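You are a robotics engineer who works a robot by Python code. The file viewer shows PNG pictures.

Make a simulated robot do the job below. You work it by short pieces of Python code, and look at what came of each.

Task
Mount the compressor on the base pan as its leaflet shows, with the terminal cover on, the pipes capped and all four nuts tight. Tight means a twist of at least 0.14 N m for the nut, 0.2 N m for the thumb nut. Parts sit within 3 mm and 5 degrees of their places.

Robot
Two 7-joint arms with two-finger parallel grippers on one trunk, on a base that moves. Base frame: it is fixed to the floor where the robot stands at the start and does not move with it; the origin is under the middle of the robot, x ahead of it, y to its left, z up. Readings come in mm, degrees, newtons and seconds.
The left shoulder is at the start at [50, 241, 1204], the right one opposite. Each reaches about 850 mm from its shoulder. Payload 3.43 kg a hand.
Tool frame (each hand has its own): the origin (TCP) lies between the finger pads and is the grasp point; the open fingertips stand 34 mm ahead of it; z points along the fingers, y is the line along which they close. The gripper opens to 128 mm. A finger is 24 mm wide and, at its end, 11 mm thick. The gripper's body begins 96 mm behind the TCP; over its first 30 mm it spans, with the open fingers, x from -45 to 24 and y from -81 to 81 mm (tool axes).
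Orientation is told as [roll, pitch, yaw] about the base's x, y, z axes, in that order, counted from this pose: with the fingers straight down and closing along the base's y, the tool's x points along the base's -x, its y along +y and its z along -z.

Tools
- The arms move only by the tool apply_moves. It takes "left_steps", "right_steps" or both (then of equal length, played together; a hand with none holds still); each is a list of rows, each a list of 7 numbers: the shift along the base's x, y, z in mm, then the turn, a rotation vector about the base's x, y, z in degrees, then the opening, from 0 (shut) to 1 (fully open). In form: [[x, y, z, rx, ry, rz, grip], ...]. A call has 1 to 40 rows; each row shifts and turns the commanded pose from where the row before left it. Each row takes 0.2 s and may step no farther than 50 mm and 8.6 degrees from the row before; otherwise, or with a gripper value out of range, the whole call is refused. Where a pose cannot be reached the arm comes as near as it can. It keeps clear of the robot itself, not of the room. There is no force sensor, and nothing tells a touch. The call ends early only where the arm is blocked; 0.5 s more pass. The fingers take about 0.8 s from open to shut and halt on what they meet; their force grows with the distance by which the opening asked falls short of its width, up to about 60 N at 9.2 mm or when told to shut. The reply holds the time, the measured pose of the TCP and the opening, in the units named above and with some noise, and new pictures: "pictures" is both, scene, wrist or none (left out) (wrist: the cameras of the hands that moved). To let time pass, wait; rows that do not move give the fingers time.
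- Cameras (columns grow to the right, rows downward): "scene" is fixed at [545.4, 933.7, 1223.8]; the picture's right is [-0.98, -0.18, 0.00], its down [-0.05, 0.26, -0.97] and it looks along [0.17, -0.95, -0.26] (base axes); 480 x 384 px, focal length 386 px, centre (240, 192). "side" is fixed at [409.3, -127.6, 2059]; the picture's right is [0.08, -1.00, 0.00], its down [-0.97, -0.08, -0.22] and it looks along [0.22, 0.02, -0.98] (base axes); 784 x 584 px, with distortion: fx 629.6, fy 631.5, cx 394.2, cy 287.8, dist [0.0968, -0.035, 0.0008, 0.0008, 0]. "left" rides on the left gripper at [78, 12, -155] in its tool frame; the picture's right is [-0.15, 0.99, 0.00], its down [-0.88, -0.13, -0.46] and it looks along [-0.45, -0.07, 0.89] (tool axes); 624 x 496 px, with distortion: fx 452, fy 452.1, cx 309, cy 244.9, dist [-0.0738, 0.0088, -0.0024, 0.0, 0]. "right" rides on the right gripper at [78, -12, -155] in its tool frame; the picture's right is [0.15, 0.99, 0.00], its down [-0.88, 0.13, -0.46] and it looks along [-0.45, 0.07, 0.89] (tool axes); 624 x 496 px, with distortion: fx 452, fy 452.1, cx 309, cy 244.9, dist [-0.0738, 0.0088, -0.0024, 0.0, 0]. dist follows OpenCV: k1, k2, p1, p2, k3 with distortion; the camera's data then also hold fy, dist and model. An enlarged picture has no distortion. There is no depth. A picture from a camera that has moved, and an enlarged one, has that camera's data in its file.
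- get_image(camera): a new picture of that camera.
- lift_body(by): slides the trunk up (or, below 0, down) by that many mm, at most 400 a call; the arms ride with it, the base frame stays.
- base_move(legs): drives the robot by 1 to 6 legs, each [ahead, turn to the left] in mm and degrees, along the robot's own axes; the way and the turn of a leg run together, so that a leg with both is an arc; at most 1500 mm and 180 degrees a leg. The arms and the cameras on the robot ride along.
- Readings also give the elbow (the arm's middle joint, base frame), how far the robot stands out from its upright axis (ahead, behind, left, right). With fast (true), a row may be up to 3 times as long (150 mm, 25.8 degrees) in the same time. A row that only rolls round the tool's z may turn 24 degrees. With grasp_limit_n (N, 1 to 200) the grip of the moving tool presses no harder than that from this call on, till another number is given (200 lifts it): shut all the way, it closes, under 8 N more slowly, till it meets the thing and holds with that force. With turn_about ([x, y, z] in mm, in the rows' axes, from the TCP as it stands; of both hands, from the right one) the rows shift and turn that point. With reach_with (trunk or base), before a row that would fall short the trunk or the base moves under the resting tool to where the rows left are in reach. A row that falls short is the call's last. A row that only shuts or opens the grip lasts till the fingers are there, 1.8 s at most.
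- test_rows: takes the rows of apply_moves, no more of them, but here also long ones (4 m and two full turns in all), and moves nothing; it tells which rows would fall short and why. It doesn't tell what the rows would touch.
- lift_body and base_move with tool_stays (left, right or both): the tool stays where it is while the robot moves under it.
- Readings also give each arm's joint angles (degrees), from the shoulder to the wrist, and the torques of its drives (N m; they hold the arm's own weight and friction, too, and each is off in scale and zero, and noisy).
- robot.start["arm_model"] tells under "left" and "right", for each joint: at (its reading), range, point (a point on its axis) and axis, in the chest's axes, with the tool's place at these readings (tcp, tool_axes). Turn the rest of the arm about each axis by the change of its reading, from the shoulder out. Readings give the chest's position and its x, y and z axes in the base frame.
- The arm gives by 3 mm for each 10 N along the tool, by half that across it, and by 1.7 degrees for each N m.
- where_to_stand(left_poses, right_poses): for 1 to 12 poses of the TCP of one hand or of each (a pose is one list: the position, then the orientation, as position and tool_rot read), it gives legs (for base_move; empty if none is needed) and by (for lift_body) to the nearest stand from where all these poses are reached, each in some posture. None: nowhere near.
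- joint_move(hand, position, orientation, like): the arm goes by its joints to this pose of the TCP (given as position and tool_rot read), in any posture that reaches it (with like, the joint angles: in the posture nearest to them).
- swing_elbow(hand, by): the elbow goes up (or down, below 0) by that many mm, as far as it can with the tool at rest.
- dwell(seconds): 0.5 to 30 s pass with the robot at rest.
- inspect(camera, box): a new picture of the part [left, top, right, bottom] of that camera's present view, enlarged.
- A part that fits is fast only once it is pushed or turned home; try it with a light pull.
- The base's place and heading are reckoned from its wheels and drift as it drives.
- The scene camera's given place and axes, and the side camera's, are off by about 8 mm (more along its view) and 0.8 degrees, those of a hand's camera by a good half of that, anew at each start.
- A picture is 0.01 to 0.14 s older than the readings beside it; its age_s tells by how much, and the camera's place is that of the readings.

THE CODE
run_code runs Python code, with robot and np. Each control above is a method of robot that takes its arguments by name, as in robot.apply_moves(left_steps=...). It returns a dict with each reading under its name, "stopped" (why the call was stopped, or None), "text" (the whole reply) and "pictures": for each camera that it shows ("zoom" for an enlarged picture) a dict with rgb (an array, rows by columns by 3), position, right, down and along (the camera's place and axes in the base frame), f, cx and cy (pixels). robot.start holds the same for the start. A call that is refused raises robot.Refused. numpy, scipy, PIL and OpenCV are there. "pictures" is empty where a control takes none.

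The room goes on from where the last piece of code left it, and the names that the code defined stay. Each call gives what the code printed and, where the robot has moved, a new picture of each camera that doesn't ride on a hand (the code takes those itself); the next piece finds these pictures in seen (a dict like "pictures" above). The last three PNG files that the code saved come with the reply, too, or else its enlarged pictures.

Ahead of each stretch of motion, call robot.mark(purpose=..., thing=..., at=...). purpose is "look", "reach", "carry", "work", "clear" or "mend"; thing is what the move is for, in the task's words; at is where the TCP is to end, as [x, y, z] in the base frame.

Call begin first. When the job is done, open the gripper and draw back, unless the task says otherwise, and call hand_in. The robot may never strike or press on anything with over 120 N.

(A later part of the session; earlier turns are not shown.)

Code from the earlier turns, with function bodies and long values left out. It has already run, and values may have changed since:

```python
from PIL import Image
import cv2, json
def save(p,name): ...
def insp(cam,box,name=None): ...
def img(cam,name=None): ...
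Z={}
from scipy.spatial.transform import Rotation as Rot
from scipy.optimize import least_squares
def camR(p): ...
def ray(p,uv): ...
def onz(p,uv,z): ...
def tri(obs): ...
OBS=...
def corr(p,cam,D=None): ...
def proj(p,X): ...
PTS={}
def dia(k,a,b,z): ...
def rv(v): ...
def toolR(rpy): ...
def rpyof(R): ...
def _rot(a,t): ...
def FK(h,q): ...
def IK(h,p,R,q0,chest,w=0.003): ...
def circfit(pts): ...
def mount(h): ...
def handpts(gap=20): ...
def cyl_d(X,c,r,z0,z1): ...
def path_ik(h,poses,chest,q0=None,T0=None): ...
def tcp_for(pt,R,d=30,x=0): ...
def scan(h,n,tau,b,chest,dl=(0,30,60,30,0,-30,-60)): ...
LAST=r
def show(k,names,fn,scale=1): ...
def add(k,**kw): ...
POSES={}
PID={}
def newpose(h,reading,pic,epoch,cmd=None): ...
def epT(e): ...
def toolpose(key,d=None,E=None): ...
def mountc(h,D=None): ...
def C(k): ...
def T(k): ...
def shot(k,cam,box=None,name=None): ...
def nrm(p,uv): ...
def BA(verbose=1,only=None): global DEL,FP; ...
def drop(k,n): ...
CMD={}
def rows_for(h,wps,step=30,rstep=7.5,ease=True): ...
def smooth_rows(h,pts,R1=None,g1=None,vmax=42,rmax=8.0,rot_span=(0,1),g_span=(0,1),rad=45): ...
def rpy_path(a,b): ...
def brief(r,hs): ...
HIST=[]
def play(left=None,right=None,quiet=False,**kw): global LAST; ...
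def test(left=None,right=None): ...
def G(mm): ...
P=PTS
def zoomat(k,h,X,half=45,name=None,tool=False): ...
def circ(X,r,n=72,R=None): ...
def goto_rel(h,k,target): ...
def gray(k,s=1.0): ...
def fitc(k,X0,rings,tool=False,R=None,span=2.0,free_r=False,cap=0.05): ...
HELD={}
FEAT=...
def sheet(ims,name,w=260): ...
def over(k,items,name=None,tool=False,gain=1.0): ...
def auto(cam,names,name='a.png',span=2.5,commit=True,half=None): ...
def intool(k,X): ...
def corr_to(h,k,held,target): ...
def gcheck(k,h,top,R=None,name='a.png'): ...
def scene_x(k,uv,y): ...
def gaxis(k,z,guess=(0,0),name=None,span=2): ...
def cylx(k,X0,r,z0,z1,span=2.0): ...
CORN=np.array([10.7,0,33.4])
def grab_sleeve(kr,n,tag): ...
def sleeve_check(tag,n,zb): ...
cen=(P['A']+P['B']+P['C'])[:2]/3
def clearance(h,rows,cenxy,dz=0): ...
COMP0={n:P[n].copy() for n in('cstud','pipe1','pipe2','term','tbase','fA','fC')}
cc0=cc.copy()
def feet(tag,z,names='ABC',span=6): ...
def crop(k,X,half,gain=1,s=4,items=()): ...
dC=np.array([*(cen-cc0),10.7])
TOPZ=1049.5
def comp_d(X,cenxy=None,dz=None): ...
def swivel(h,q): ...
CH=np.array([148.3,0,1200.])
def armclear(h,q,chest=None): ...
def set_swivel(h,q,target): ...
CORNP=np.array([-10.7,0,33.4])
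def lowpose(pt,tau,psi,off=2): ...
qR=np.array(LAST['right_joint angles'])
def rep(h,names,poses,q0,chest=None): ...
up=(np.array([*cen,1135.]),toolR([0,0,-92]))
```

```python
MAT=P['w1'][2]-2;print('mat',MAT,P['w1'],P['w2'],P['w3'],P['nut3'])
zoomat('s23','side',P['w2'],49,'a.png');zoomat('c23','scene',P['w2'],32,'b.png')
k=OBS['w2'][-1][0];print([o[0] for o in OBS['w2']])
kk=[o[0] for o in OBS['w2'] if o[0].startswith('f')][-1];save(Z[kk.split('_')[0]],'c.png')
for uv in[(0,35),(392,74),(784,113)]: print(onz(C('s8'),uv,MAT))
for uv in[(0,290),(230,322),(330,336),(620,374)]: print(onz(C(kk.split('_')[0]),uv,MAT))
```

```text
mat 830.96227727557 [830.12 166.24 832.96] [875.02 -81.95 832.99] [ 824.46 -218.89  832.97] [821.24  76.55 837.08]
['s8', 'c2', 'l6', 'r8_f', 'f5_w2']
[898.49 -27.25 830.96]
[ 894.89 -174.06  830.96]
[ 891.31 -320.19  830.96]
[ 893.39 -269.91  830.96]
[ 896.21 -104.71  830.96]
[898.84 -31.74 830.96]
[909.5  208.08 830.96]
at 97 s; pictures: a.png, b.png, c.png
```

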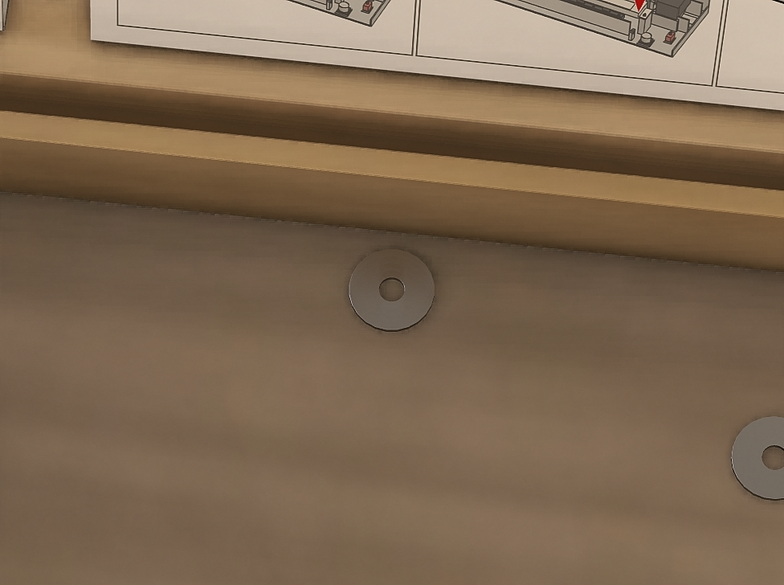

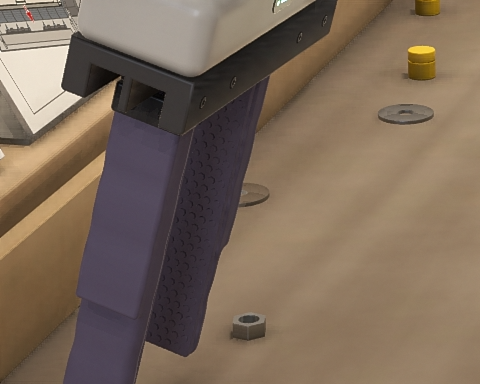

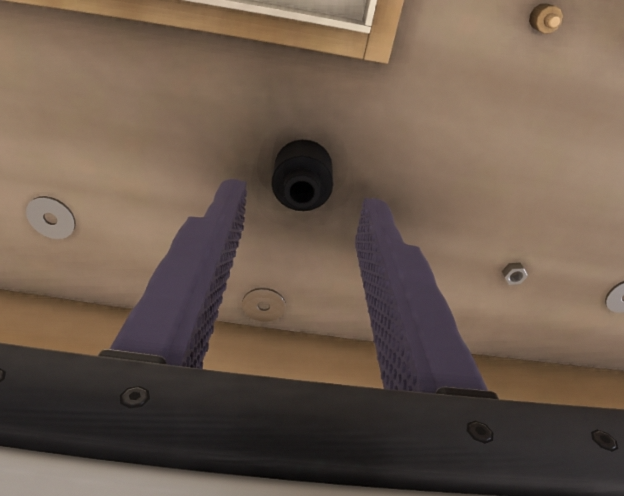

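```python
robot.mark(purpose='clear',thing='compressor',at=[*cen,1138])
rr=smooth_rows('right',[[cen[0],cen[1],1138]],toolR([0,0,-92]),None,vmax=36);test(None,rr)
r=play(None,rr)
robot.mark(purpose='reach',thing='washer at the back: elbow up to pass over the compressor',at=[*cen,1138])
r=robot.swing_elbow(hand='right',by=125);LAST=r;brief(r,['right']);print(swivel('right',r['right_joint angles']))
shot('r40','right',None,'a.png')
kr,o=auto('right',['cstud2','pipe12','pipe22','A','w3','y1'],'b.png',commit=False)
kl,o2=auto('left',['w1','nut3'],'c.png')
```

```text
right_steps every row is in reach
right t 98.6 pos [563.9, -177.6, 1136.2] cmd [ 564.4 -175.4 1138. ] rot [-0.1, -0.1, -92.1] gap 123.7 
   q [111.5, 41.2, -85.4, 103.3, -69.4, 104.2, -22.5] tq [12.11, -1.79, 6.45, -1.85, 0.01, 0.09, 0.04] elb [426.5, -431.1, 1291.1] chest z 1202.3
right t 100.0 pos [563.3, -176.7, 1136.0] cmd [ 564.4 -175.4 1138. ] rot [-0.1, -0.2, -92.1] gap 123.7 
   q [144.7, 32.8, -128.9, 103.4, -47.7, 79.9, -37.2] tq [10.34, -1.62, 5.13, -4.2, -0.02, 0.01, -0.01] elb [365.4, -395.8, 1411.6] chest z 1202.0
(np.float64(36.69394318401538), np.float64(226.82027012087516))
cstud2 [ 0.49 -0.82]; pipe12 [ 0.06 -1.04]; pipe22 [-0.1  -0.66]; A [ 0.02 -0.49]; w3 [-0.29  0.14]; y1 [-0.31  0.53]; 
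w1 [ 0.23 -0.66]; nut3 [ 0.41 -1.  ];
at 100 s; pictures: scene, side, a.png, b.png, c.png
```

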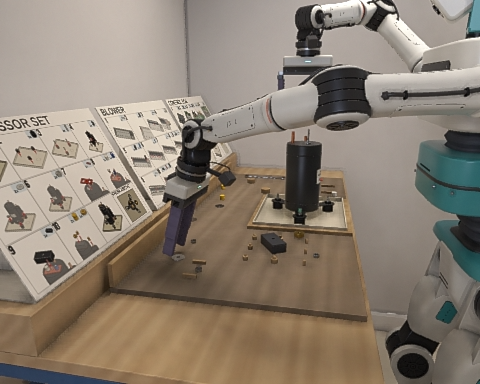

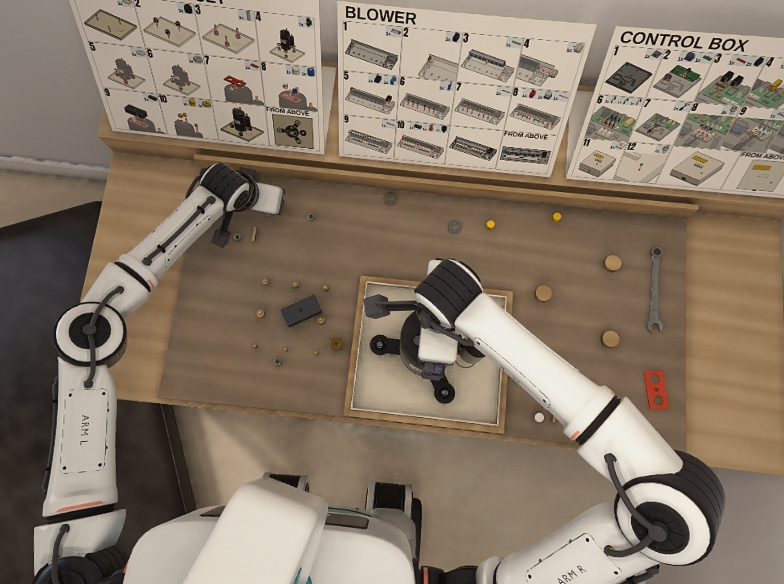

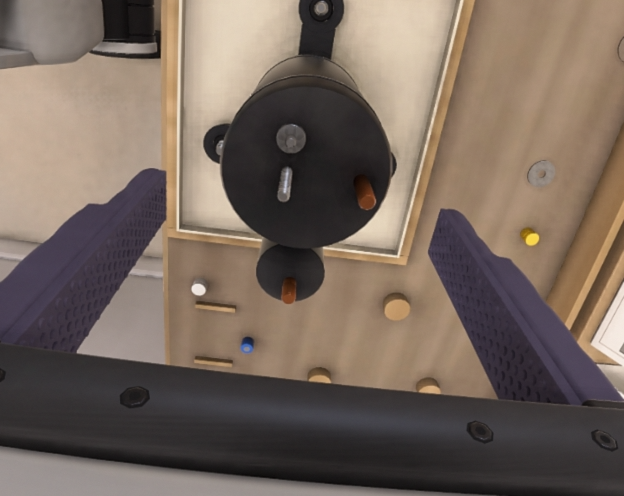

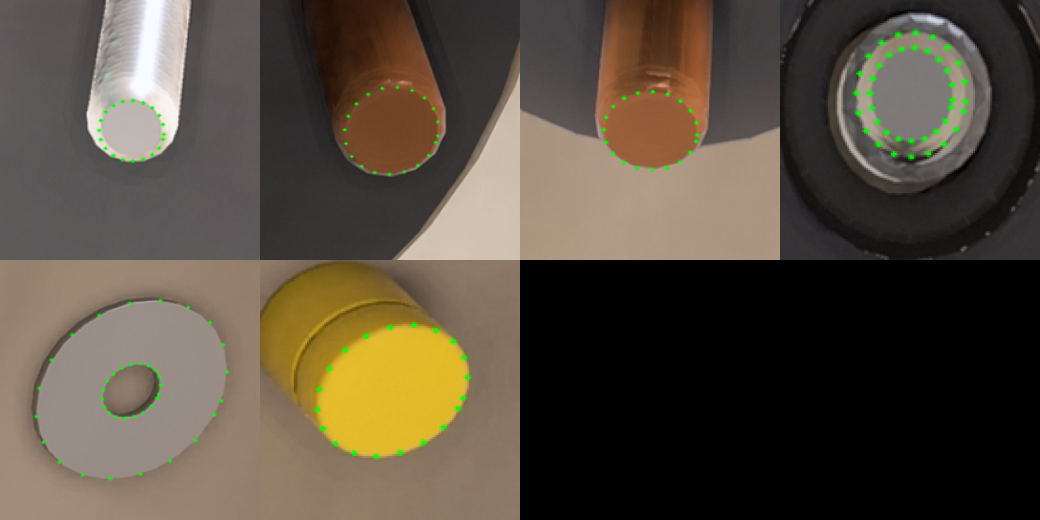

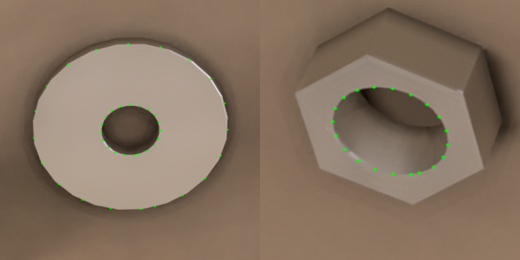

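```python
for n,(k,X) in o.items(): add(k,**{n:tuple(proj(C(k),X))})
def locate(kf,verbose=True):
    key=PID[kf];obs=[(k,n,uv) for n in OBS for k,uv in OBS[n] if PID.get(k)==key and n in PTS]
    t,M=mountc(POSES[key]['h']);nn=np.array([nrm(Z[k],uv) for k,n,uv in obs]);X=np.array([PTS[n] for k,n,uv in obs])
    def f(d):
        p,R=toolpose(key,d);c=(X-p-R@t)@(R@M)
        return np.r_[((c[:,:2]/c[:,2:]-nn)*c[:,2:]/0.15).ravel(),d/[.7,.7,.7,.06,.06,.06]]
    s=least_squares(f,np.zeros(6),loss='soft_l1',f_scale=2);POSES[key]['d']=s.x;p,R=toolpose(key)
    if verbose: print('located',p,rpyof(R),'cmd',CMD[POSES[key]['h']]['p'],'res',np.abs(s.fun[:-6]).max().round(1))
    return p,R
def sim(h,rows,q0=None,every=1,show=True):
    q=np.array(LAST[h+'_joint angles']) if q0 is None else q0;p,R=CMD[h]['p'].copy(),CMD[h]['R'].copy();out=[]
    ch=np.array([CH[0],CH[1],LAST['chest position'][2]]);HPs={}
    for x in rows:
        p=p+np.array(x[:3]);R=rv(x[3:6])@R;q,e=IK(h,p,R,q,ch,w=0.02);g=int(round(max(x[6]*128,10)/4)*4)
        if g not in HPs: HPs[g]=handpts(g)
        out.append((e,armclear(h,q,ch),comp_d(p+HPs[g]@R.T).min()))
    out=np.array(out)
    if show: print('ik err max %.1f'%out[:,0].max(),'\n arm',out[:,1].round().astype(int),'\n hand',out[:,2].round().astype(int),'\n end q',q.round(),'swivel %.0f'%swivel(h,q)[0])
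    return q,out
locate(kl)
ph,Rw2=lowpose([*P['w2'][:2],MAT+22],28,-181.4,off=2.3);ph=ph+[0.5,0,0.5]
rr=smooth_rows('right',[[700,-150,1138],ph+[-18,0,70],ph],rpy_path([0,0,-92],[0,28,-181.4]),G(44),rot_span=(0.05,0.85),g_span=(0.3,0.8),rad=70,vmax=40);print(len(rr))
q,_=sim('right',rr+[[0,0,-11,0,0,0,G(44)]]*2);test(None,rr+[[0,0,-11,0,0,0,G(44)]]*2)
tl=corr_to('left',kl,CORN-[2,0,0],[*P['w1'][:2],MAT-0.5+0.55]);print(tl,tl-CMD['left']['p'])
```

```text
located [829.67 166.75 885.67] [  0.17 -15.79  -6.97] cmd [830.76 165.94 886.5 ] res 0.5
15
ik err max 0.0 
 arm [239 242 245 245 238 225 204 183 163 142 121 100  80  61  45  36  28] 
 hand [ 33  19  29  41  56  81 107 116 120 129 132 133 131 127 123 118 114] 
 end q [  91.   -6. -144.   34.  -61.   41.   42.] swivel 53
right_steps every row is in reach
[830.49 165.42 866.35] [ -0.28  -0.52 -20.15]
at 100 s; pictures: scene, side
```

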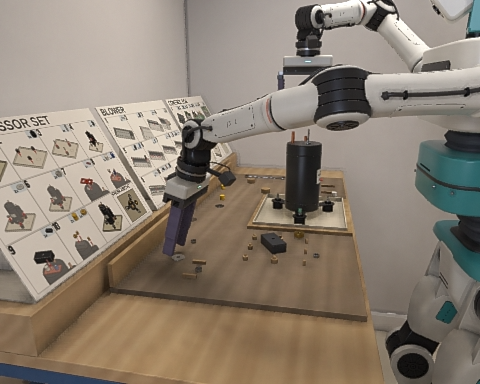

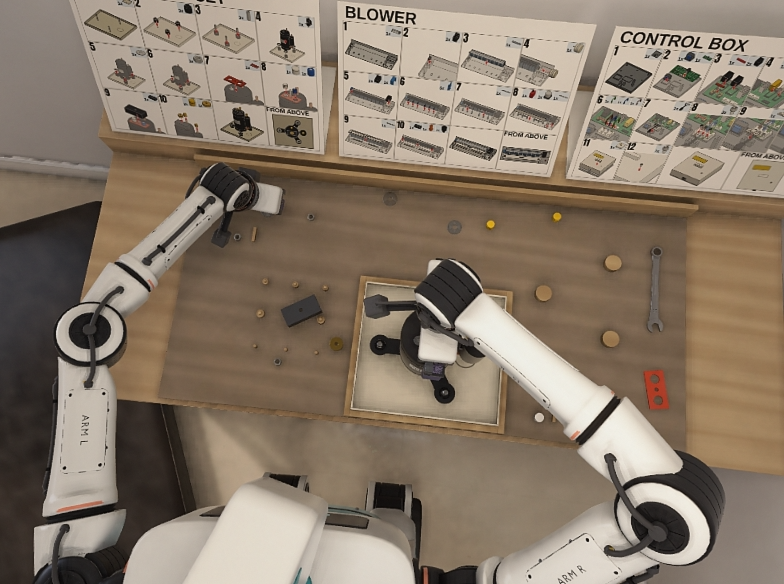

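```python
robot.mark(purpose='reach',thing='washers',at=list(ph))
rl=[[0,0,0,0,0,0,CMD['left']['g']]]*9+rows_for('left',[(tl+[0,0,4],None,G(41),8),(tl,None,G(40),1.4)])
r=play(rl,rr)
kr,o=auto('right',['w2','w3','y1','nut3'],'a.png');locate(kr);save(Z[kr],'b.png')
kl,o2=auto('left',['w1'],'c.png');locate(kl)
zoomat('c24','scene',P['w1']+[0,0,8],32,'c.png')
```

```text
left t 103.5 pos [830.4, 164.7, 867.7] cmd [830.5 165.4 866.4] rot [0.0, -16.0, -7.0] gap 40.4 
   q [87.2, 13.7, -111.1, 43.9, 97.3, -58.3, 24.6] tq [15.25, -0.36, 3.98, -1.31, -0.04, 0.26, -0.09] elb [504.3, 292.1, 1178.3] chest z 1199.1
right t 103.5 pos [865.0, -81.8, 885.9] cmd [867.3 -81.7 886.9] rot [-0.1, 27.9, 178.6] gap 43.7 
   q [89.9, -1.3, -124.6, 36.5, -81.4, 48.4, 44.7] tq [18.9, 0.19, 2.87, -3.27, -0.35, -0.41, 0.03] elb [505.6, -221.4, 1186.5] chest z 1199.1
w2 [-1.48  1.04]; w3 [-0.86  1.76]; y1 out of view
nut3 out of view

located [867.46 -82.47 887.33] [ -0.19  27.95 178.58] cmd [867.25 -81.75 886.9 ] res 1.1
w1 [ 0.08 -0.61]; 
located [829.88 165.75 867.51] [ -0.06 -15.99  -6.86] cmd [830.49 165.42 866.35] res 0.2
at 103 s; pictures: scene, side, a.png, b.png, c.png
```

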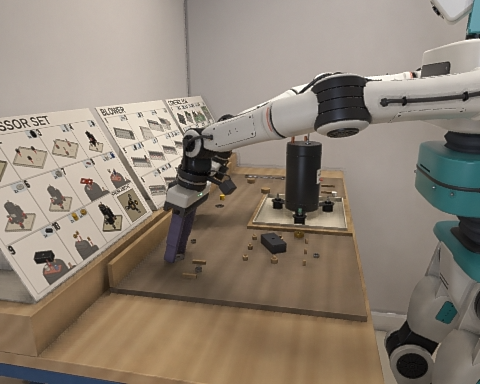

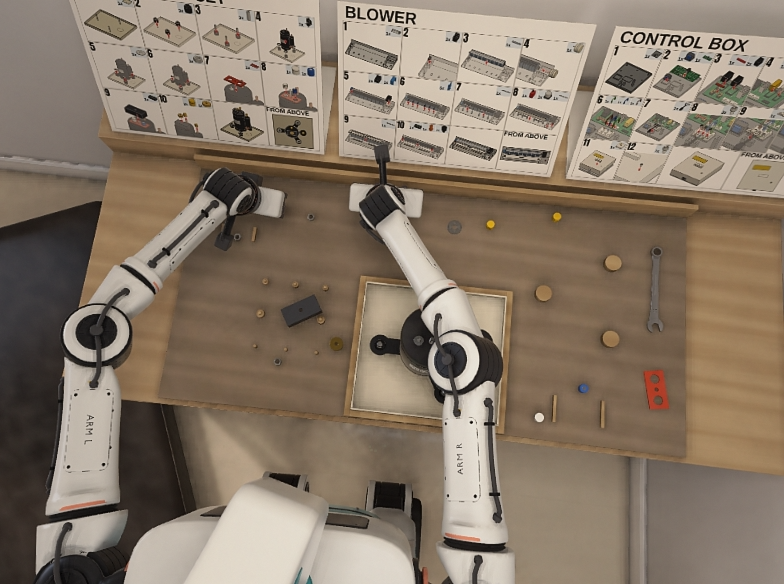

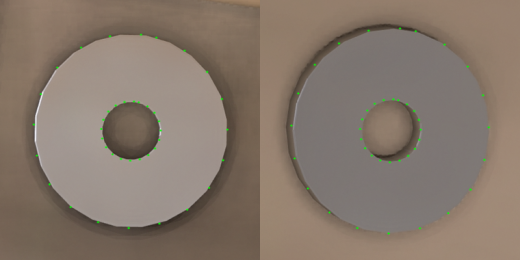

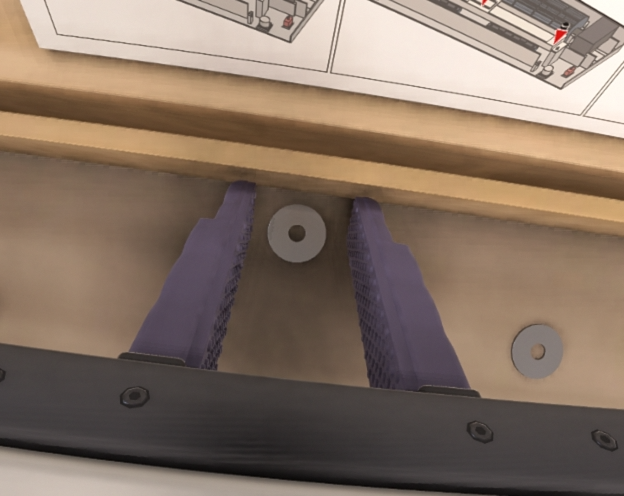

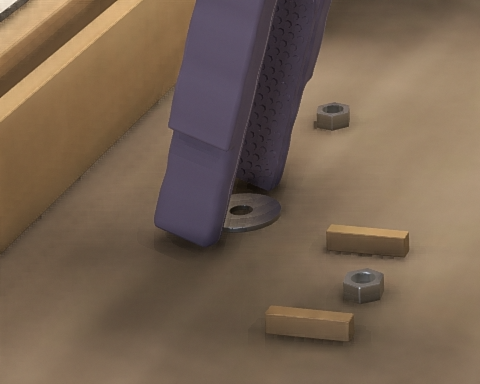

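```python
q=np.array(LAST['right_joint angles']);print(swivel('right',q),armclear('right',q,np.array([148.3,0,1199.1])),FK('right',q)[2][[1,3,5]]+[148.3,0,1199.1])
Xw=o['w2'][1]
tr=corr_to('right',kr,CORNP+[2.3,0,0],[*P['w2'][:2],MAT+0.1+2.3*np.sin(np.radians(28))]);print(tr-CMD['right']['p'],intool(kr,P['w2']))
rr=rows_for('right',[(tr+[0,0,4],None,G(41),8),(tr,None,G(40),1.4)])
q2,_=sim('right',rr)
p,R=toolpose(PID[kr]);far=[p+(tr-CMD['right']['p'])+R@np.array([12,s*31,34]) for s in(1,-1)];print(far,[onz(C(kr),uv,MAT) for uv in[(0,153),(200,177),(430,203),(620,228)]])
zoomat('c25','scene',[570,-175,1090],45,'a.png');zoomat('l21','left',CORN,50,'b.png',tool=True)
```

```text
(np.float64(33.23115391418778), np.float64(76.45114391542387)) 31.565246175339126 [[ 198.3  -241.2  1199.1 ]
 [ 507.78 -217.68 1187.15]
 [ 757.61  -78.31 1094.53]]
[ -0.68   0.62 -21.75] [-18.81  -0.54  51.53]
ik err max 0.0 
 arm [28 24 19 18 17 16] 
 hand [121 118 115 115 114 114] 
 end q [  87.   -2. -125.   35.  -82.   47.   45.] swivel 33
[array([ 892.59, -113.39,  841.08]), array([894.03, -51.41, 841.27])] [array([899.86,  74.74, 830.96]), array([898.45, -29.5 , 830.96]), array([ 898.38, -150.71,  830.96]), array([ 897.01, -262.77,  830.96])]
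at 103 s; pictures: a.png, b.png
```

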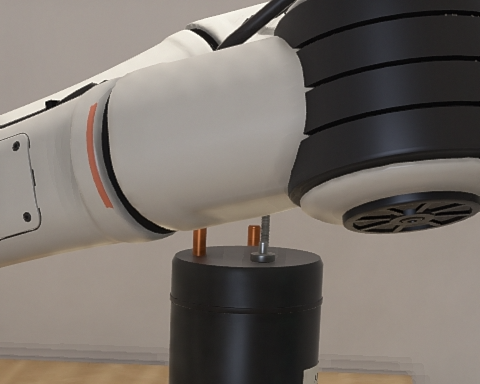

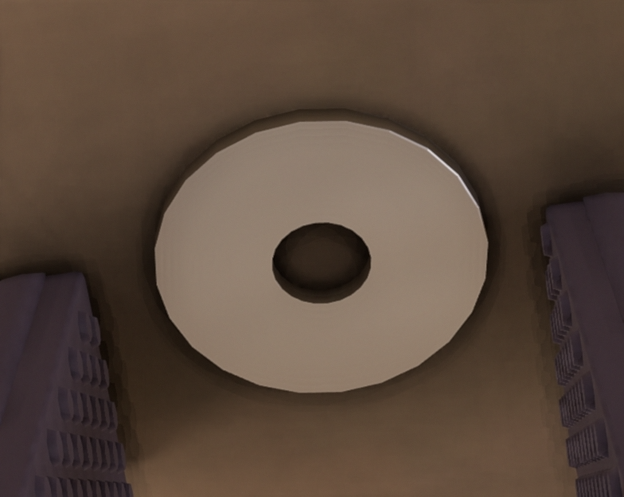

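```python
rl=[[0,0,0,0,0,0,0]]
r=play(rl,rr,grasp_limit_n=20)
zoomat('l22','left',CORN,50,'a.png',tool=True)
zoomat('r41','right',CORNP,62,'b.png',tool=True)
```

```text
left t 105.4 pos [830.3, 164.3, 867.7] cmd [830.5 165.4 866.4] rot [-0.1, -16.2, -6.9] gap 28.4 
   q [87.2, 13.7, -111.1, 44.0, 97.1, -58.2, 24.7] tq [15.47, 0.27, 3.46, -0.2, 0.14, 0.04, 0.01] elb [504.3, 292.1, 1178.3] chest z 1199.0
right t 105.4 pos [866.9, -81.2, 868.2] cmd [866.6 -81.1 865.1] rot [0.0, 28.0, 178.7] gap 40.0 
   q [87.5, -2.2, -125.1, 34.6, -82.2, 46.9, 44.8] tq [15.46, -0.41, 2.46, -2.97, -0.14, -0.25, -0.06] elb [505.0, -214.1, 1175.0] chest z 1199.0
at 105 s; pictures: scene, side, a.png, b.png
```

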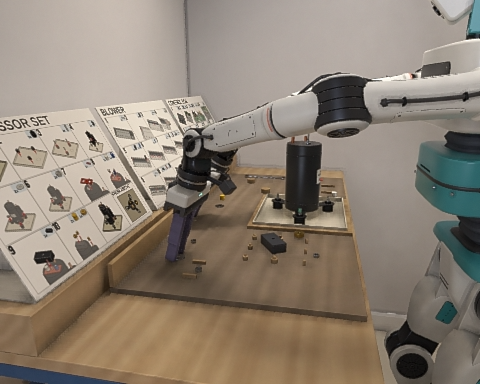

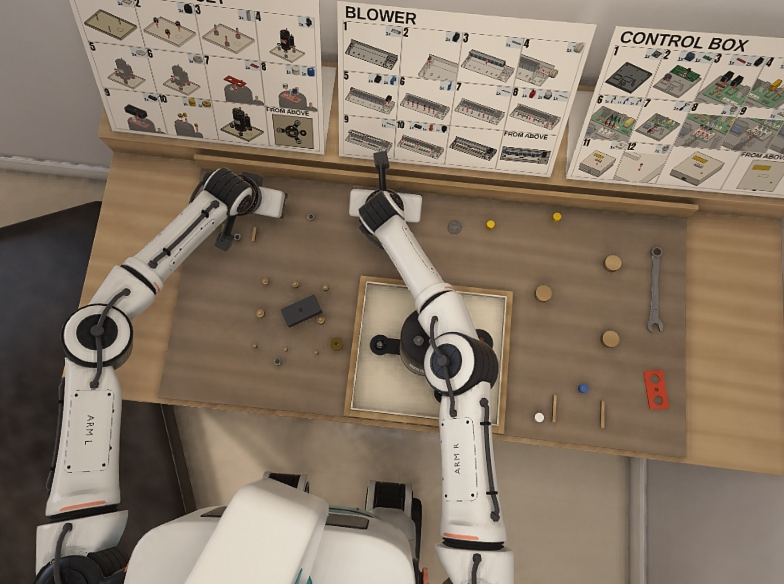

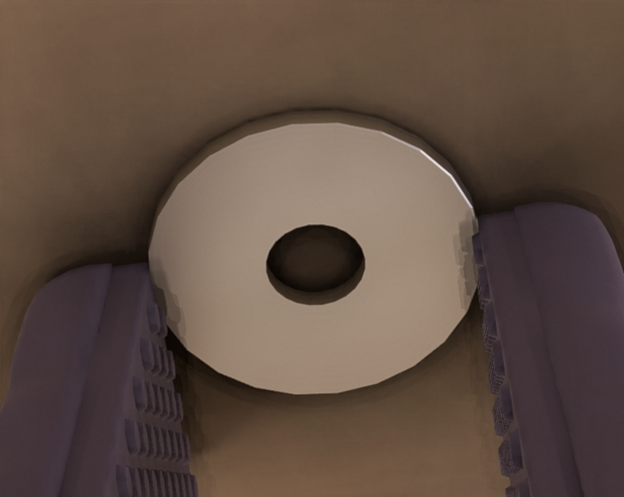

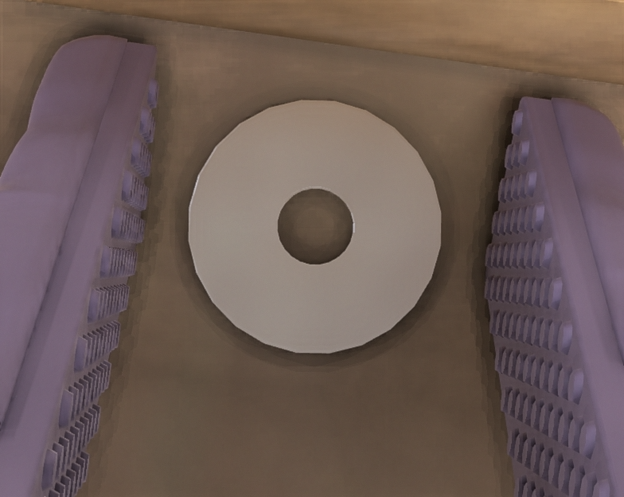

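```python
def fit3(k,X0,rings,Rw,span=1.5,r0=None):
    """circle centre in the tool frame, with depth from its size"""
    X,dr,s=fitc(k,X0,rings,tool=True,R=Rw,span=span,free_r=True,cap=0.15);o_=T(k)['position'];r=rings[0][1]
    return X,o_+(X-o_)*r/(r+dr),dr
for h,k,c in(('left','l22',CORN-[2,0,0]),('right','r41',CORNP+[2.3,0,0])):
    Rw=CMD[h]['R'].T;X,X2,dr=fit3(k,c+Rw@[0,0,1.0],[(0,14.95)],Rw,span=2);cc_=CORN if h=='left' else CORNP
    print(h,X,X2,dr,'washer top above corner',(CMD[h]['R']@(X2-cc_)))
```

```text
left [ 9.65  0.02 32.09] [ 9.21 -0.05 33.3 ] -0.09583333333333337 washer top above corner [ 1.39 -0.22  0.51]
right [-7.38 -0.3  32.81] [-8.21 -0.22 34.58] -0.13750000000000004 washer top above corner [2.75 0.15 0.13]
at 105 s; pictures: none, as the robot has not moved
```

```python
r=play(None,[[0]*7],grasp_limit_n=20)
zoomat('r42','right',CORNP,62,'b.png',tool=True)
for h,k,c in(('left','l22',CORN-[2,0,0]),('right','r42',CORNP+[2.3,0,0])):
    Rw=CMD[h]['R'].T;c=c+Rw@[0,0,1.35-(CMD[h]['R']@(c-(CORN if h=='left' else CORNP)))[2]]
    HELD[h]=fitc(k,c,[(0,14.9),(0,4.6)],tool=True,R=Rw,span=2);print(h,HELD[h])
def place_pose(h,n,z,tau,psi):
    R=toolR([0,tau,psi]);return np.array([*P[n][:2],z])-R@HELD[h],R
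pA,RA=place_pose('left','A',881+28,-16,-91.4);pB,RB=place_pose('right','B',881+14,28,-31)
rl=[[0,0,0,0,0,0,0]]*3+smooth_rows('left',[CMD['left']['p']+[-10,0,85],pA+[15,50,15],pA],rpy_path([0,-16,-7],[0,-16,-91.4]),0,rot_span=(0.1,0.85),rad=60,vmax=36)
rr=smooth_rows('right',[CMD['right']['p']+[-8,0,75],[770,-230,950],pB+[25,-15,12],pB],rpy_path([0,28,-181.4],[0,28,-31]),0,rot_span=(0.08,0.92),rad=50,vmax=36,rmax=8.4)
print(len(rl),len(rr));sim('left',rl);sim('right',rr);test(None,rr)
print(robot.test_rows(left_steps=rl+[[0]*7]*(len(rr)-len(rl)),right_steps=rr)['text'])
```

```text
right t 108.2 pos [866.6, -81.3, 868.9] cmd [866.6 -81.1 865.1] rot [0.0, 28.0, 178.7] gap 0.1 
   q [87.4, -2.3, -124.7, 33.8, -81.9, 47.2, 44.0] tq [13.95, -1.38, 2.52, -2.25, 0.25, -0.12, 0.0] elb [504.7, -211.8, 1174.1] chest z 1199.3
left [ 9.57  0.   32.32]
right [-7.58  2.12 33.53]
18 22
ik err max 0.0 
 arm [307 307 307 308 314 319 312 295 275 255 235 215 196 179 161 143 124 109] 
 hand [293 293 293 291 291 287 272 248 216 187 160 137 119  99  74  53  33  16] 
 end q [  96.    8. -103.   91.   99.  -62.  -11.] swivel 13
ik err max 0.0 
 arm [ 24  32  41  51  63  75  86  95  97 102 106 110 114 117 118 119 117 115 110 104 101  97] 
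 hand [117 119 118 119 120 122 118 105 100 103 109 108 105 104 100  90  74  60  49  39  28  19] 
 end q [  88.   34.  -98.   60.  -63.   96. -124.] swivel 8
right_steps every row is in reach
every row is in reach
at 108 s; pictures: scene, side, b.png
```

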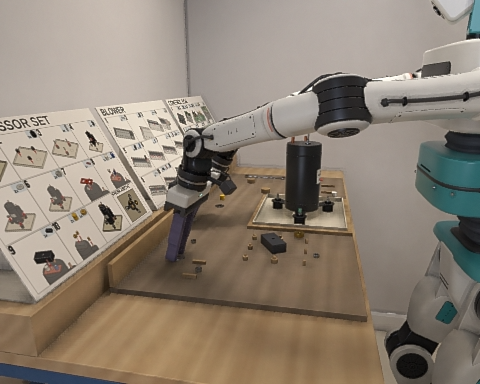

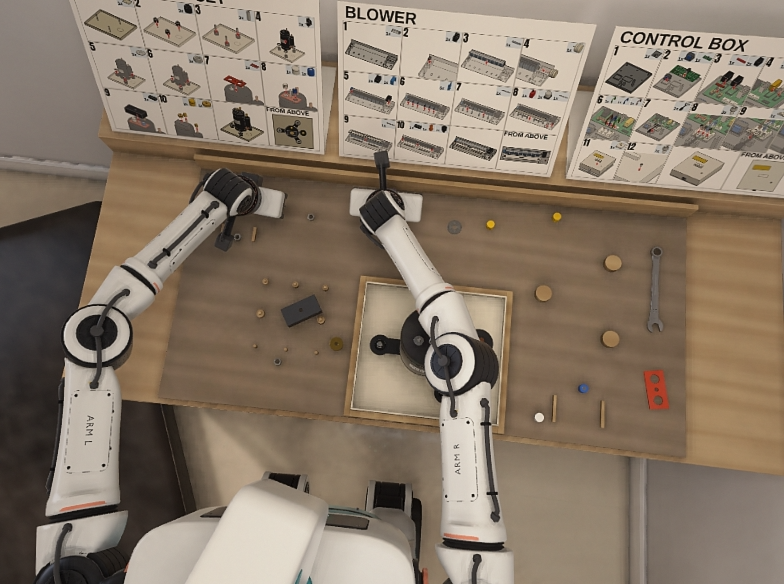

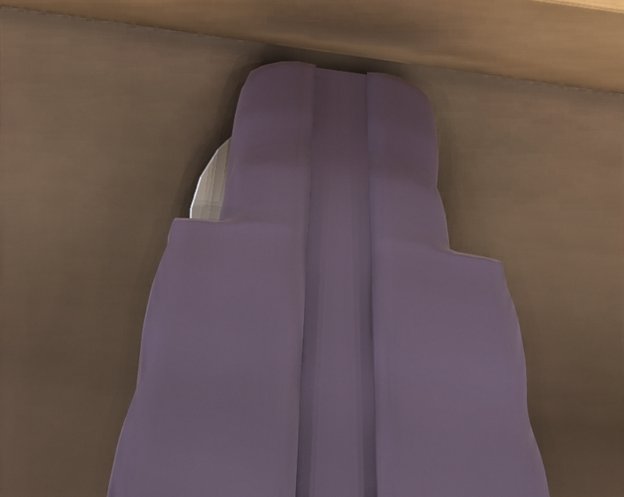

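```python
H=[x for x in HIST if x[0]=='right'][-3:]
for x in H: print(x[2],x[4],FK('right',x[6])[0],x[7])
def relmotion(k1,k2,zplane,mask=None):
    a=cv2.cvtColor(np.asarray(Z[k1]['rgb']).astype(np.uint8),cv2.COLOR_RGB2GRAY);b=cv2.cvtColor(np.asarray(Z[k2]['rgb']).astype(np.uint8),cv2.COLOR_RGB2GRAY)
    m=np.zeros_like(a);m[:]=255 if mask is None else mask
    p0=cv2.goodFeaturesToTrack(a,200,0.01,6,mask=m);p1,st,er=cv2.calcOpticalFlowPyrLK(a,b,p0,None,winSize=(21,21));ok=st.ravel()==1
    return p0[ok,0],p1[ok,0]
m=np.zeros((496,624),np.uint8);m[5:170,:]=255;m[170:335,:110]=255;m[170:380,480:]=255
p0,p1=relmotion('r41_f','r42_f',MAT,m)
for a,b in zip(p0[:25],p1[:25]): print(a,b-a)
im=np.hstack([Z['r41_f']['rgb'],Z['r42_f']['rgb']]);Image.fromarray(im.astype(np.uint8)).save('a.png')
zoomat('c26','scene',P['w2']+[0,0,5],32,'b.png');zoomat('s24','side',P['w2'],49,'c.png')
```

```text
[867.25 -81.75 886.9 ] [865.  -81.8 885.9] [ 719.28  -80.78 -313.37] [18.9   0.19  2.87 -3.27 -0.35 -0.41  0.03]
[866.57 -81.13 865.15] [866.9 -81.2 868.2] [ 718.16  -80.16 -332.89] [15.46 -0.41  2.46 -2.97 -0.14 -0.25 -0.06]
[866.57 -81.13 865.15] [866.6 -81.3 868.9] [ 719.88  -81.24 -330.97] [13.95 -1.38  2.52 -2.25  0.25 -0.12  0.  ]
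[607.  10.] [-4.84  3.93]
[599.  48.] [-4.44  3.42]
[595.  16.] [-4.72  3.84]
[611.  36.] [-4.66  3.57]
[574.  18.] [-4.54  3.91]
[340.  44.] [-2.36  3.62]
[581.  53.] [-4.21  3.43]
[589.  42.] [-4.36  3.55]
[577.  31.] [-4.46  3.67]
[620.  96.] [-4.01  2.99]
[580.  41.] [-4.36  3.53]
[295.   8.] [-2.02  4.32]
[576.  24.] [-4.55  3.84]
[586.   7.] [-4.79  3.88]
[597.  61.] [-4.22  3.32]
[592.  10.] [-4.76  3.86]
[588.  18.] [-4.69  3.86]
[563.  42.] [-4.29  3.48]
[334.  41.] [-2.37  3.7 ]
[598.  27.] [-4.55  3.75]
[621.  36.] [-4.59  3.52]
[567.  37.] [-4.29  3.48]
[591.  35.] [-4.43  3.59]
[615.   5.] [-4.96  3.93]
[569.  47.] [-4.27  3.46]
at 108 s; pictures: a.png, b.png, c.png
```

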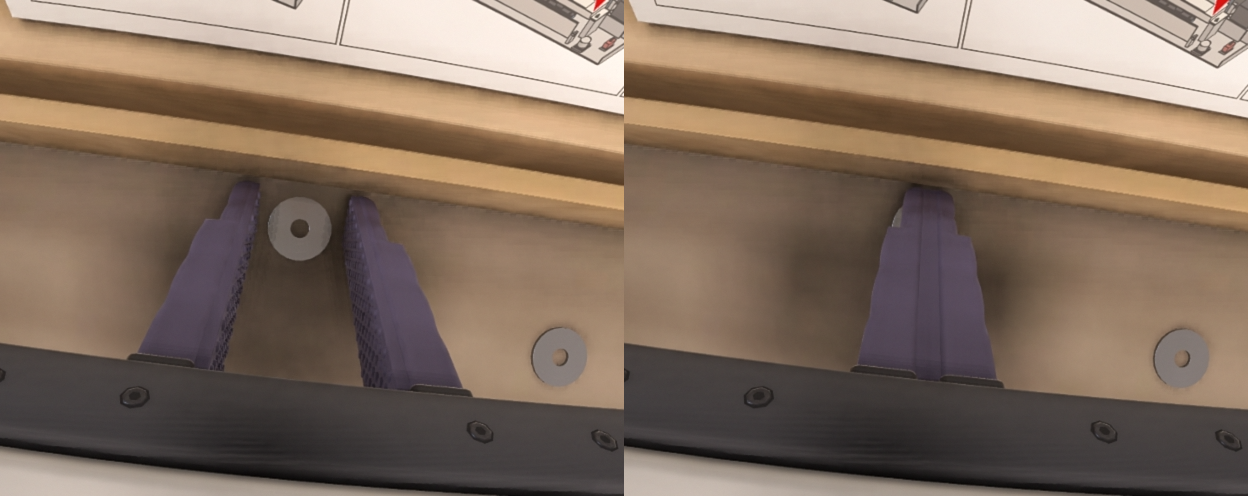

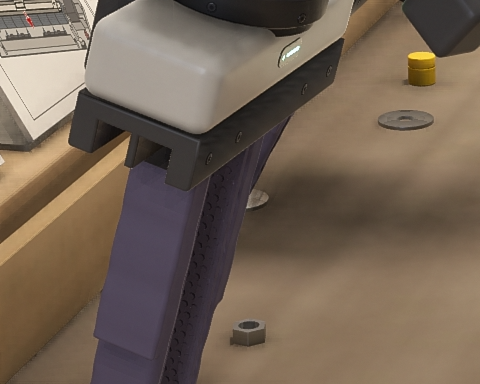

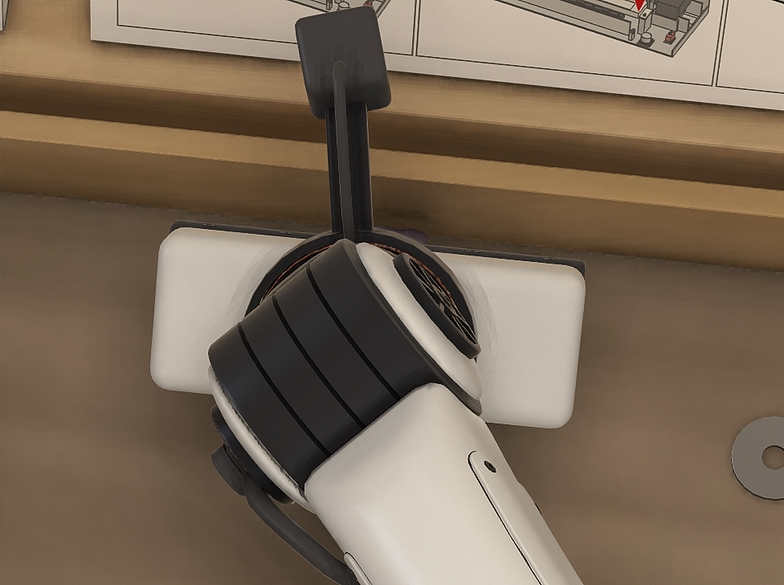

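```python
robot.mark(purpose='mend',thing='washer at the back: pinch missed, grip anew',at=[869,-81,866])
r=play(None,[[0,0,8,0,0,0,0],[0,0,0,0,0,0,G(40)],[2.6,0,-3,0,0,0,G(40)],[0,0,-2.5,0,0,0,G(40)],[0,0,-1.5,0,0,0,G(40)]])
def washer_rel(k,h,c):
    zoomat(k,h,c,62,tool=True);Rw=CMD[h]['R'].T;X=fitc(k,c+Rw@[0,0,1.0],[(0,14.9),(0,4.6)],tool=True,R=Rw,span=4)
    over(k,[circ(X,14.9,R=Rw),c+[0,20,0],c-[0,20,0]],'b.png',tool=True);d=CMD[h]['R']@(X-c);print('washer from corner (base axes)',d);return X,d
X,d=washer_rel('r43','right',CORNP)
```

```text
right t 109.9 pos [869.1, -81.2, 867.6] cmd [869.2 -81.1 866.1] rot [0.0, 28.0, 178.7] gap 39.9 
   q [86.8, -2.9, -124.3, 32.3, -81.7, 47.3, 43.0] tq [17.68, -0.64, 2.56, -2.55, -0.2, -0.41, 0.04] elb [506.3, -208.6, 1170.5] chest z 1199.4
washer from corner (base axes) [-0.66  0.12  1.  ]
at 110 s; pictures: scene, side, b.png
```

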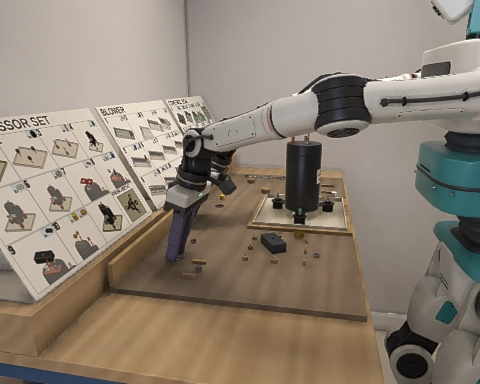

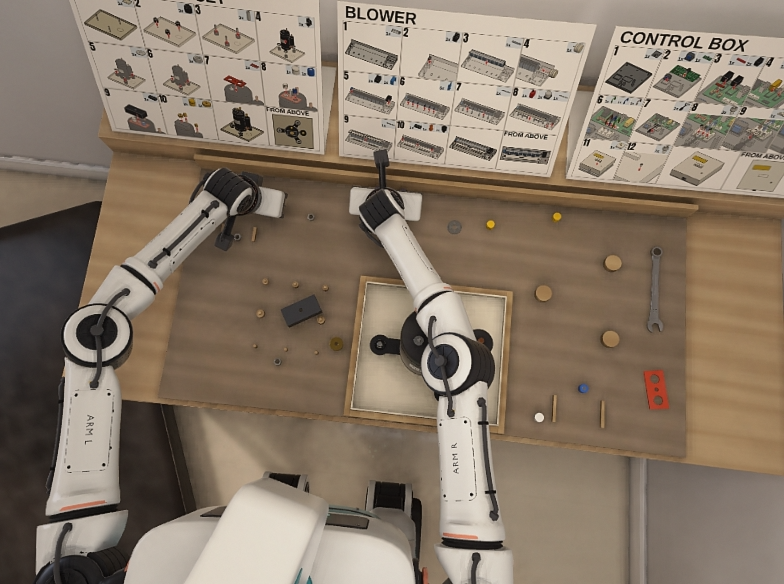

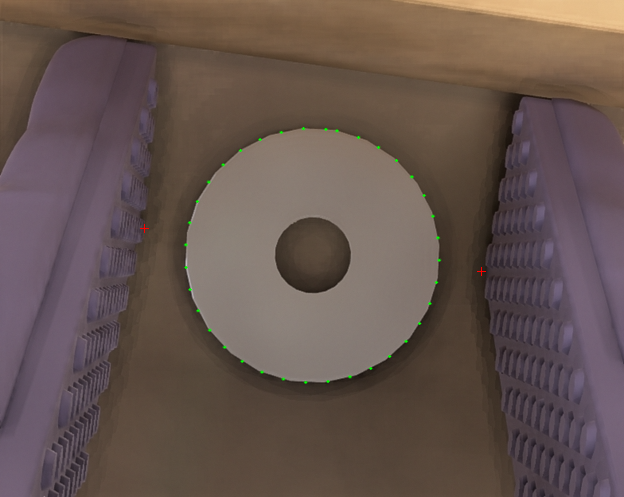

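```python
r=play(None,[[0,0,-0.4,0,0,0,G(40)],[0,0,0,0,0,0,G(20)]],grasp_limit_n=12)
X,d=washer_rel('r44','right',CORNP)
```

```text
right t 111.4 pos [869.0, -81.3, 867.6] cmd [869.2 -81.1 865.7] rot [-0.1, 28.2, 178.7] gap 28.2 
   q [86.9, -2.8, -124.5, 32.8, -82.0, 47.1, 43.5] tq [16.53, -0.43, 2.66, -2.45, 0.0, -0.17, 0.0] elb [506.0, -209.3, 1171.2] chest z 1199.3
washer from corner (base axes) [2.53 0.03 1.  ]
at 111 s; pictures: scene, side, b.png
```

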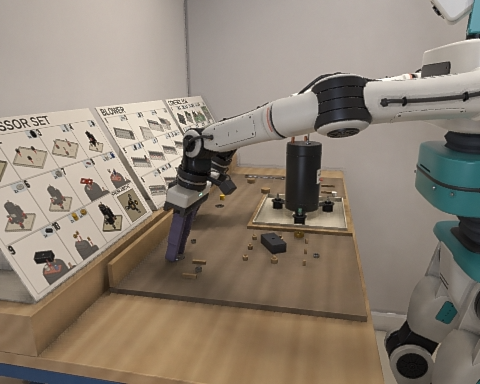

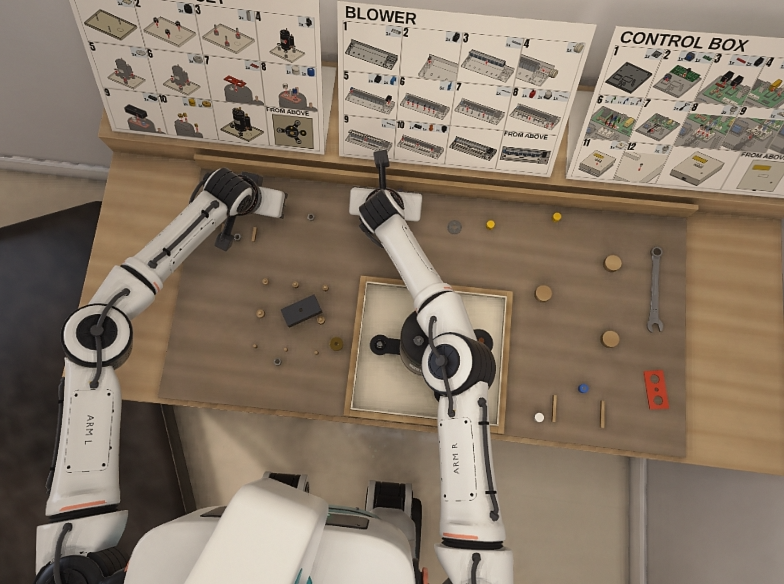

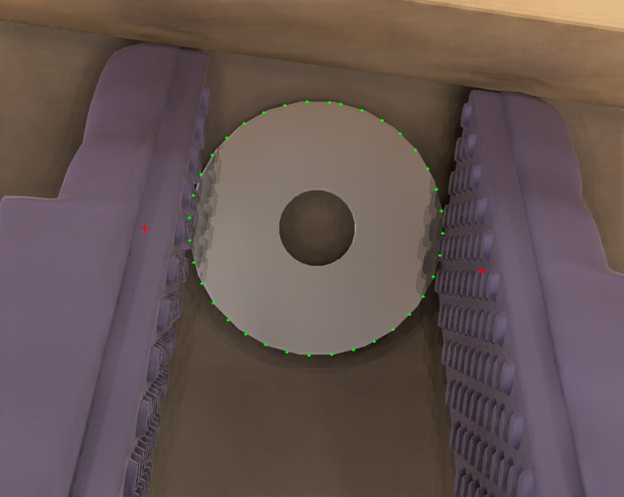

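```python
robot.mark(purpose='carry',thing='washers onto the left and the far stud',at=[*P['B'][:2],905])
r=play([[0,0,4,0,0,0,0],[-1,0,8,0,0,0,0]],[[-0.5,0,4,0,0,0,G(20)],[-2,0,9,0,0,0,G(20)]])
X,d=washer_rel('r45','right',CORNP);zoomat('l23','left',CORN,50,'a.png',tool=True)
zoomat('c27','scene',P['w1']+[0,0,10],32,'c.png')
```

```text
left t 112.9 pos [828.4, 166.6, 877.9] cmd [829.5 165.4 878.4] rot [-0.1, -16.0, -6.9] gap 28.4 
   q [88.2, 14.4, -110.7, 45.4, 97.0, -59.2, 25.3] tq [16.9, -0.27, 4.36, -1.01, -0.02, 0.29, -0.02] elb [501.8, 295.6, 1185.2] chest z 1199.6
right t 112.9 pos [866.4, -81.3, 879.2] cmd [866.7 -81.1 878.7] rot [0.0, 28.1, 178.6] gap 28.2 
   q [89.1, -1.5, -124.6, 36.2, -82.2, 47.7, 45.1] tq [18.26, -0.99, 3.11, -3.4, -0.29, -0.38, 0.02] elb [505.8, -220.1, 1184.8] chest z 1199.6
washer from corner (base axes) [2.53 0.03 1.  ]
at 113 s; pictures: scene, side, b.png, a.png, c.png
```

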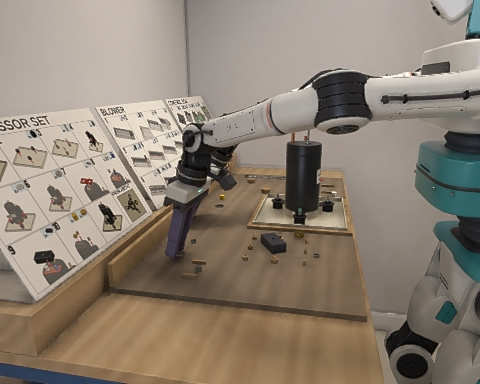

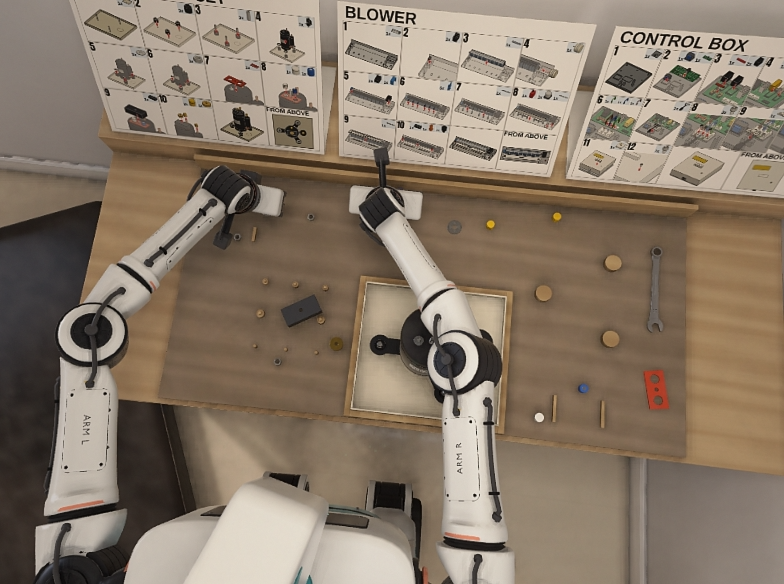

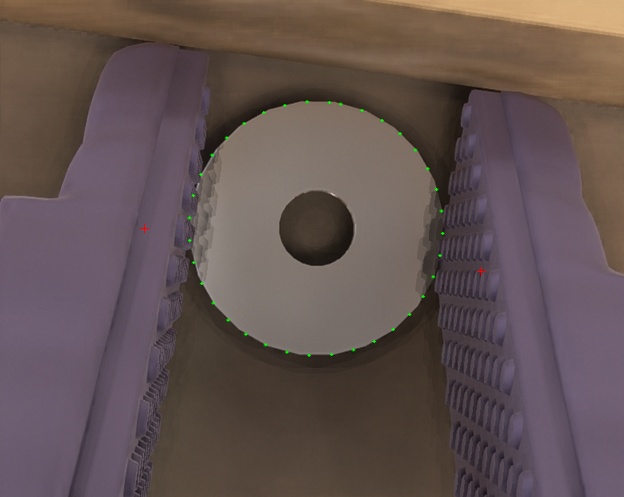

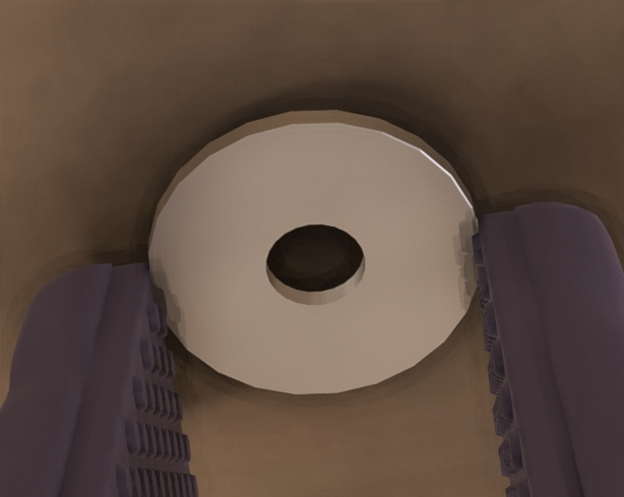

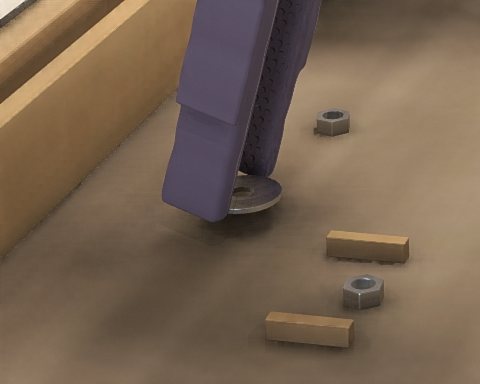

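```python
HELD['right']=X+CMD['right']['R'].T@[0,0,0.2]
pA,RA=place_pose('left','A',881+28,-16,-91.4);pB,RB=place_pose('right','B',881+14,28,-31)
rl=[[0,0,0,0,0,0,0]]*3+smooth_rows('left',[CMD['left']['p']+[-10,0,72],pA+[15,50,15],pA],rpy_path([0,-16,-7],[0,-16,-91.4]),0,rot_span=(0.1,0.85),rad=60,vmax=34)
rr=smooth_rows('right',[CMD['right']['p']+[-12,0,62],[770,-230,950],pB+[25,-15,12],pB],rpy_path([0,28,-181.4],[0,28,-31]),None,rot_span=(0.08,0.92),rad=50,vmax=36,rmax=8.0)
print(len(rl),len(rr));sim('left',rl);sim('right',rr)
r=play(rl,rr)
zoomat('l24','left',CORN+[3,0,10],55,'a.png',tool=True);zoomat('r46','right',CORNP,50,'b.png',tool=True)
zoomat('c28','scene',[600,-150,885],36,'c.png')
```

```text
19 23
ik err max 0.0 
 arm [308 308 308 310 314 317 309 294 277 259 240 222 205 189 173 157 139 123 109] 
 hand [292 292 292 291 289 284 270 249 221 193 168 145 127 113  90  69  49  31  16] 
 end q [  96.    8. -102.   91.   99.  -63.  -11.] swivel 13
ik err max 0.0 
 arm [ 33  41  49  58  67  77  86  97  98 102 107 111 115 118 120 120 119 117 114 109 103 100  96] 
 hand [122 124 121 119 117 116 115 102  96  98 105 107 104 102 102  94  79  66  55  46  37  28  20] 
 end q [  88.   34.  -99.   60.  -63.   96. -124.] swivel 8
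left t 118.0 pos [565.3, -88.2, 941.7] cmd [566.6 -87.8 942.7] rot [-0.1, -16.0, -91.4] gap 28.4 
   q [95.2, 8.4, -102.5, 91.5, 97.9, -62.4, -10.4] tq [13.6, 0.92, 6.95, 0.29, 0.1, 0.27, -0.03] elb [508.0, 263.1, 1228.4] chest z 1203.9
right t 118.0 pos [646.0, -225.5, 928.6] cmd [ 646.6 -226.   928.3] rot [0.4, 28.1, -30.9] gap 28.2 
   q [86.7, 33.4, -97.8, 59.5, -64.1, 95.7, -123.8] tq [16.15, -0.76, 5.7, -0.69, 0.61, 0.41, -0.04] elb [466.3, -395.7, 1185.1] chest z 1203.9
at 118 s; pictures: scene, side, a.png, b.png, c.png
```

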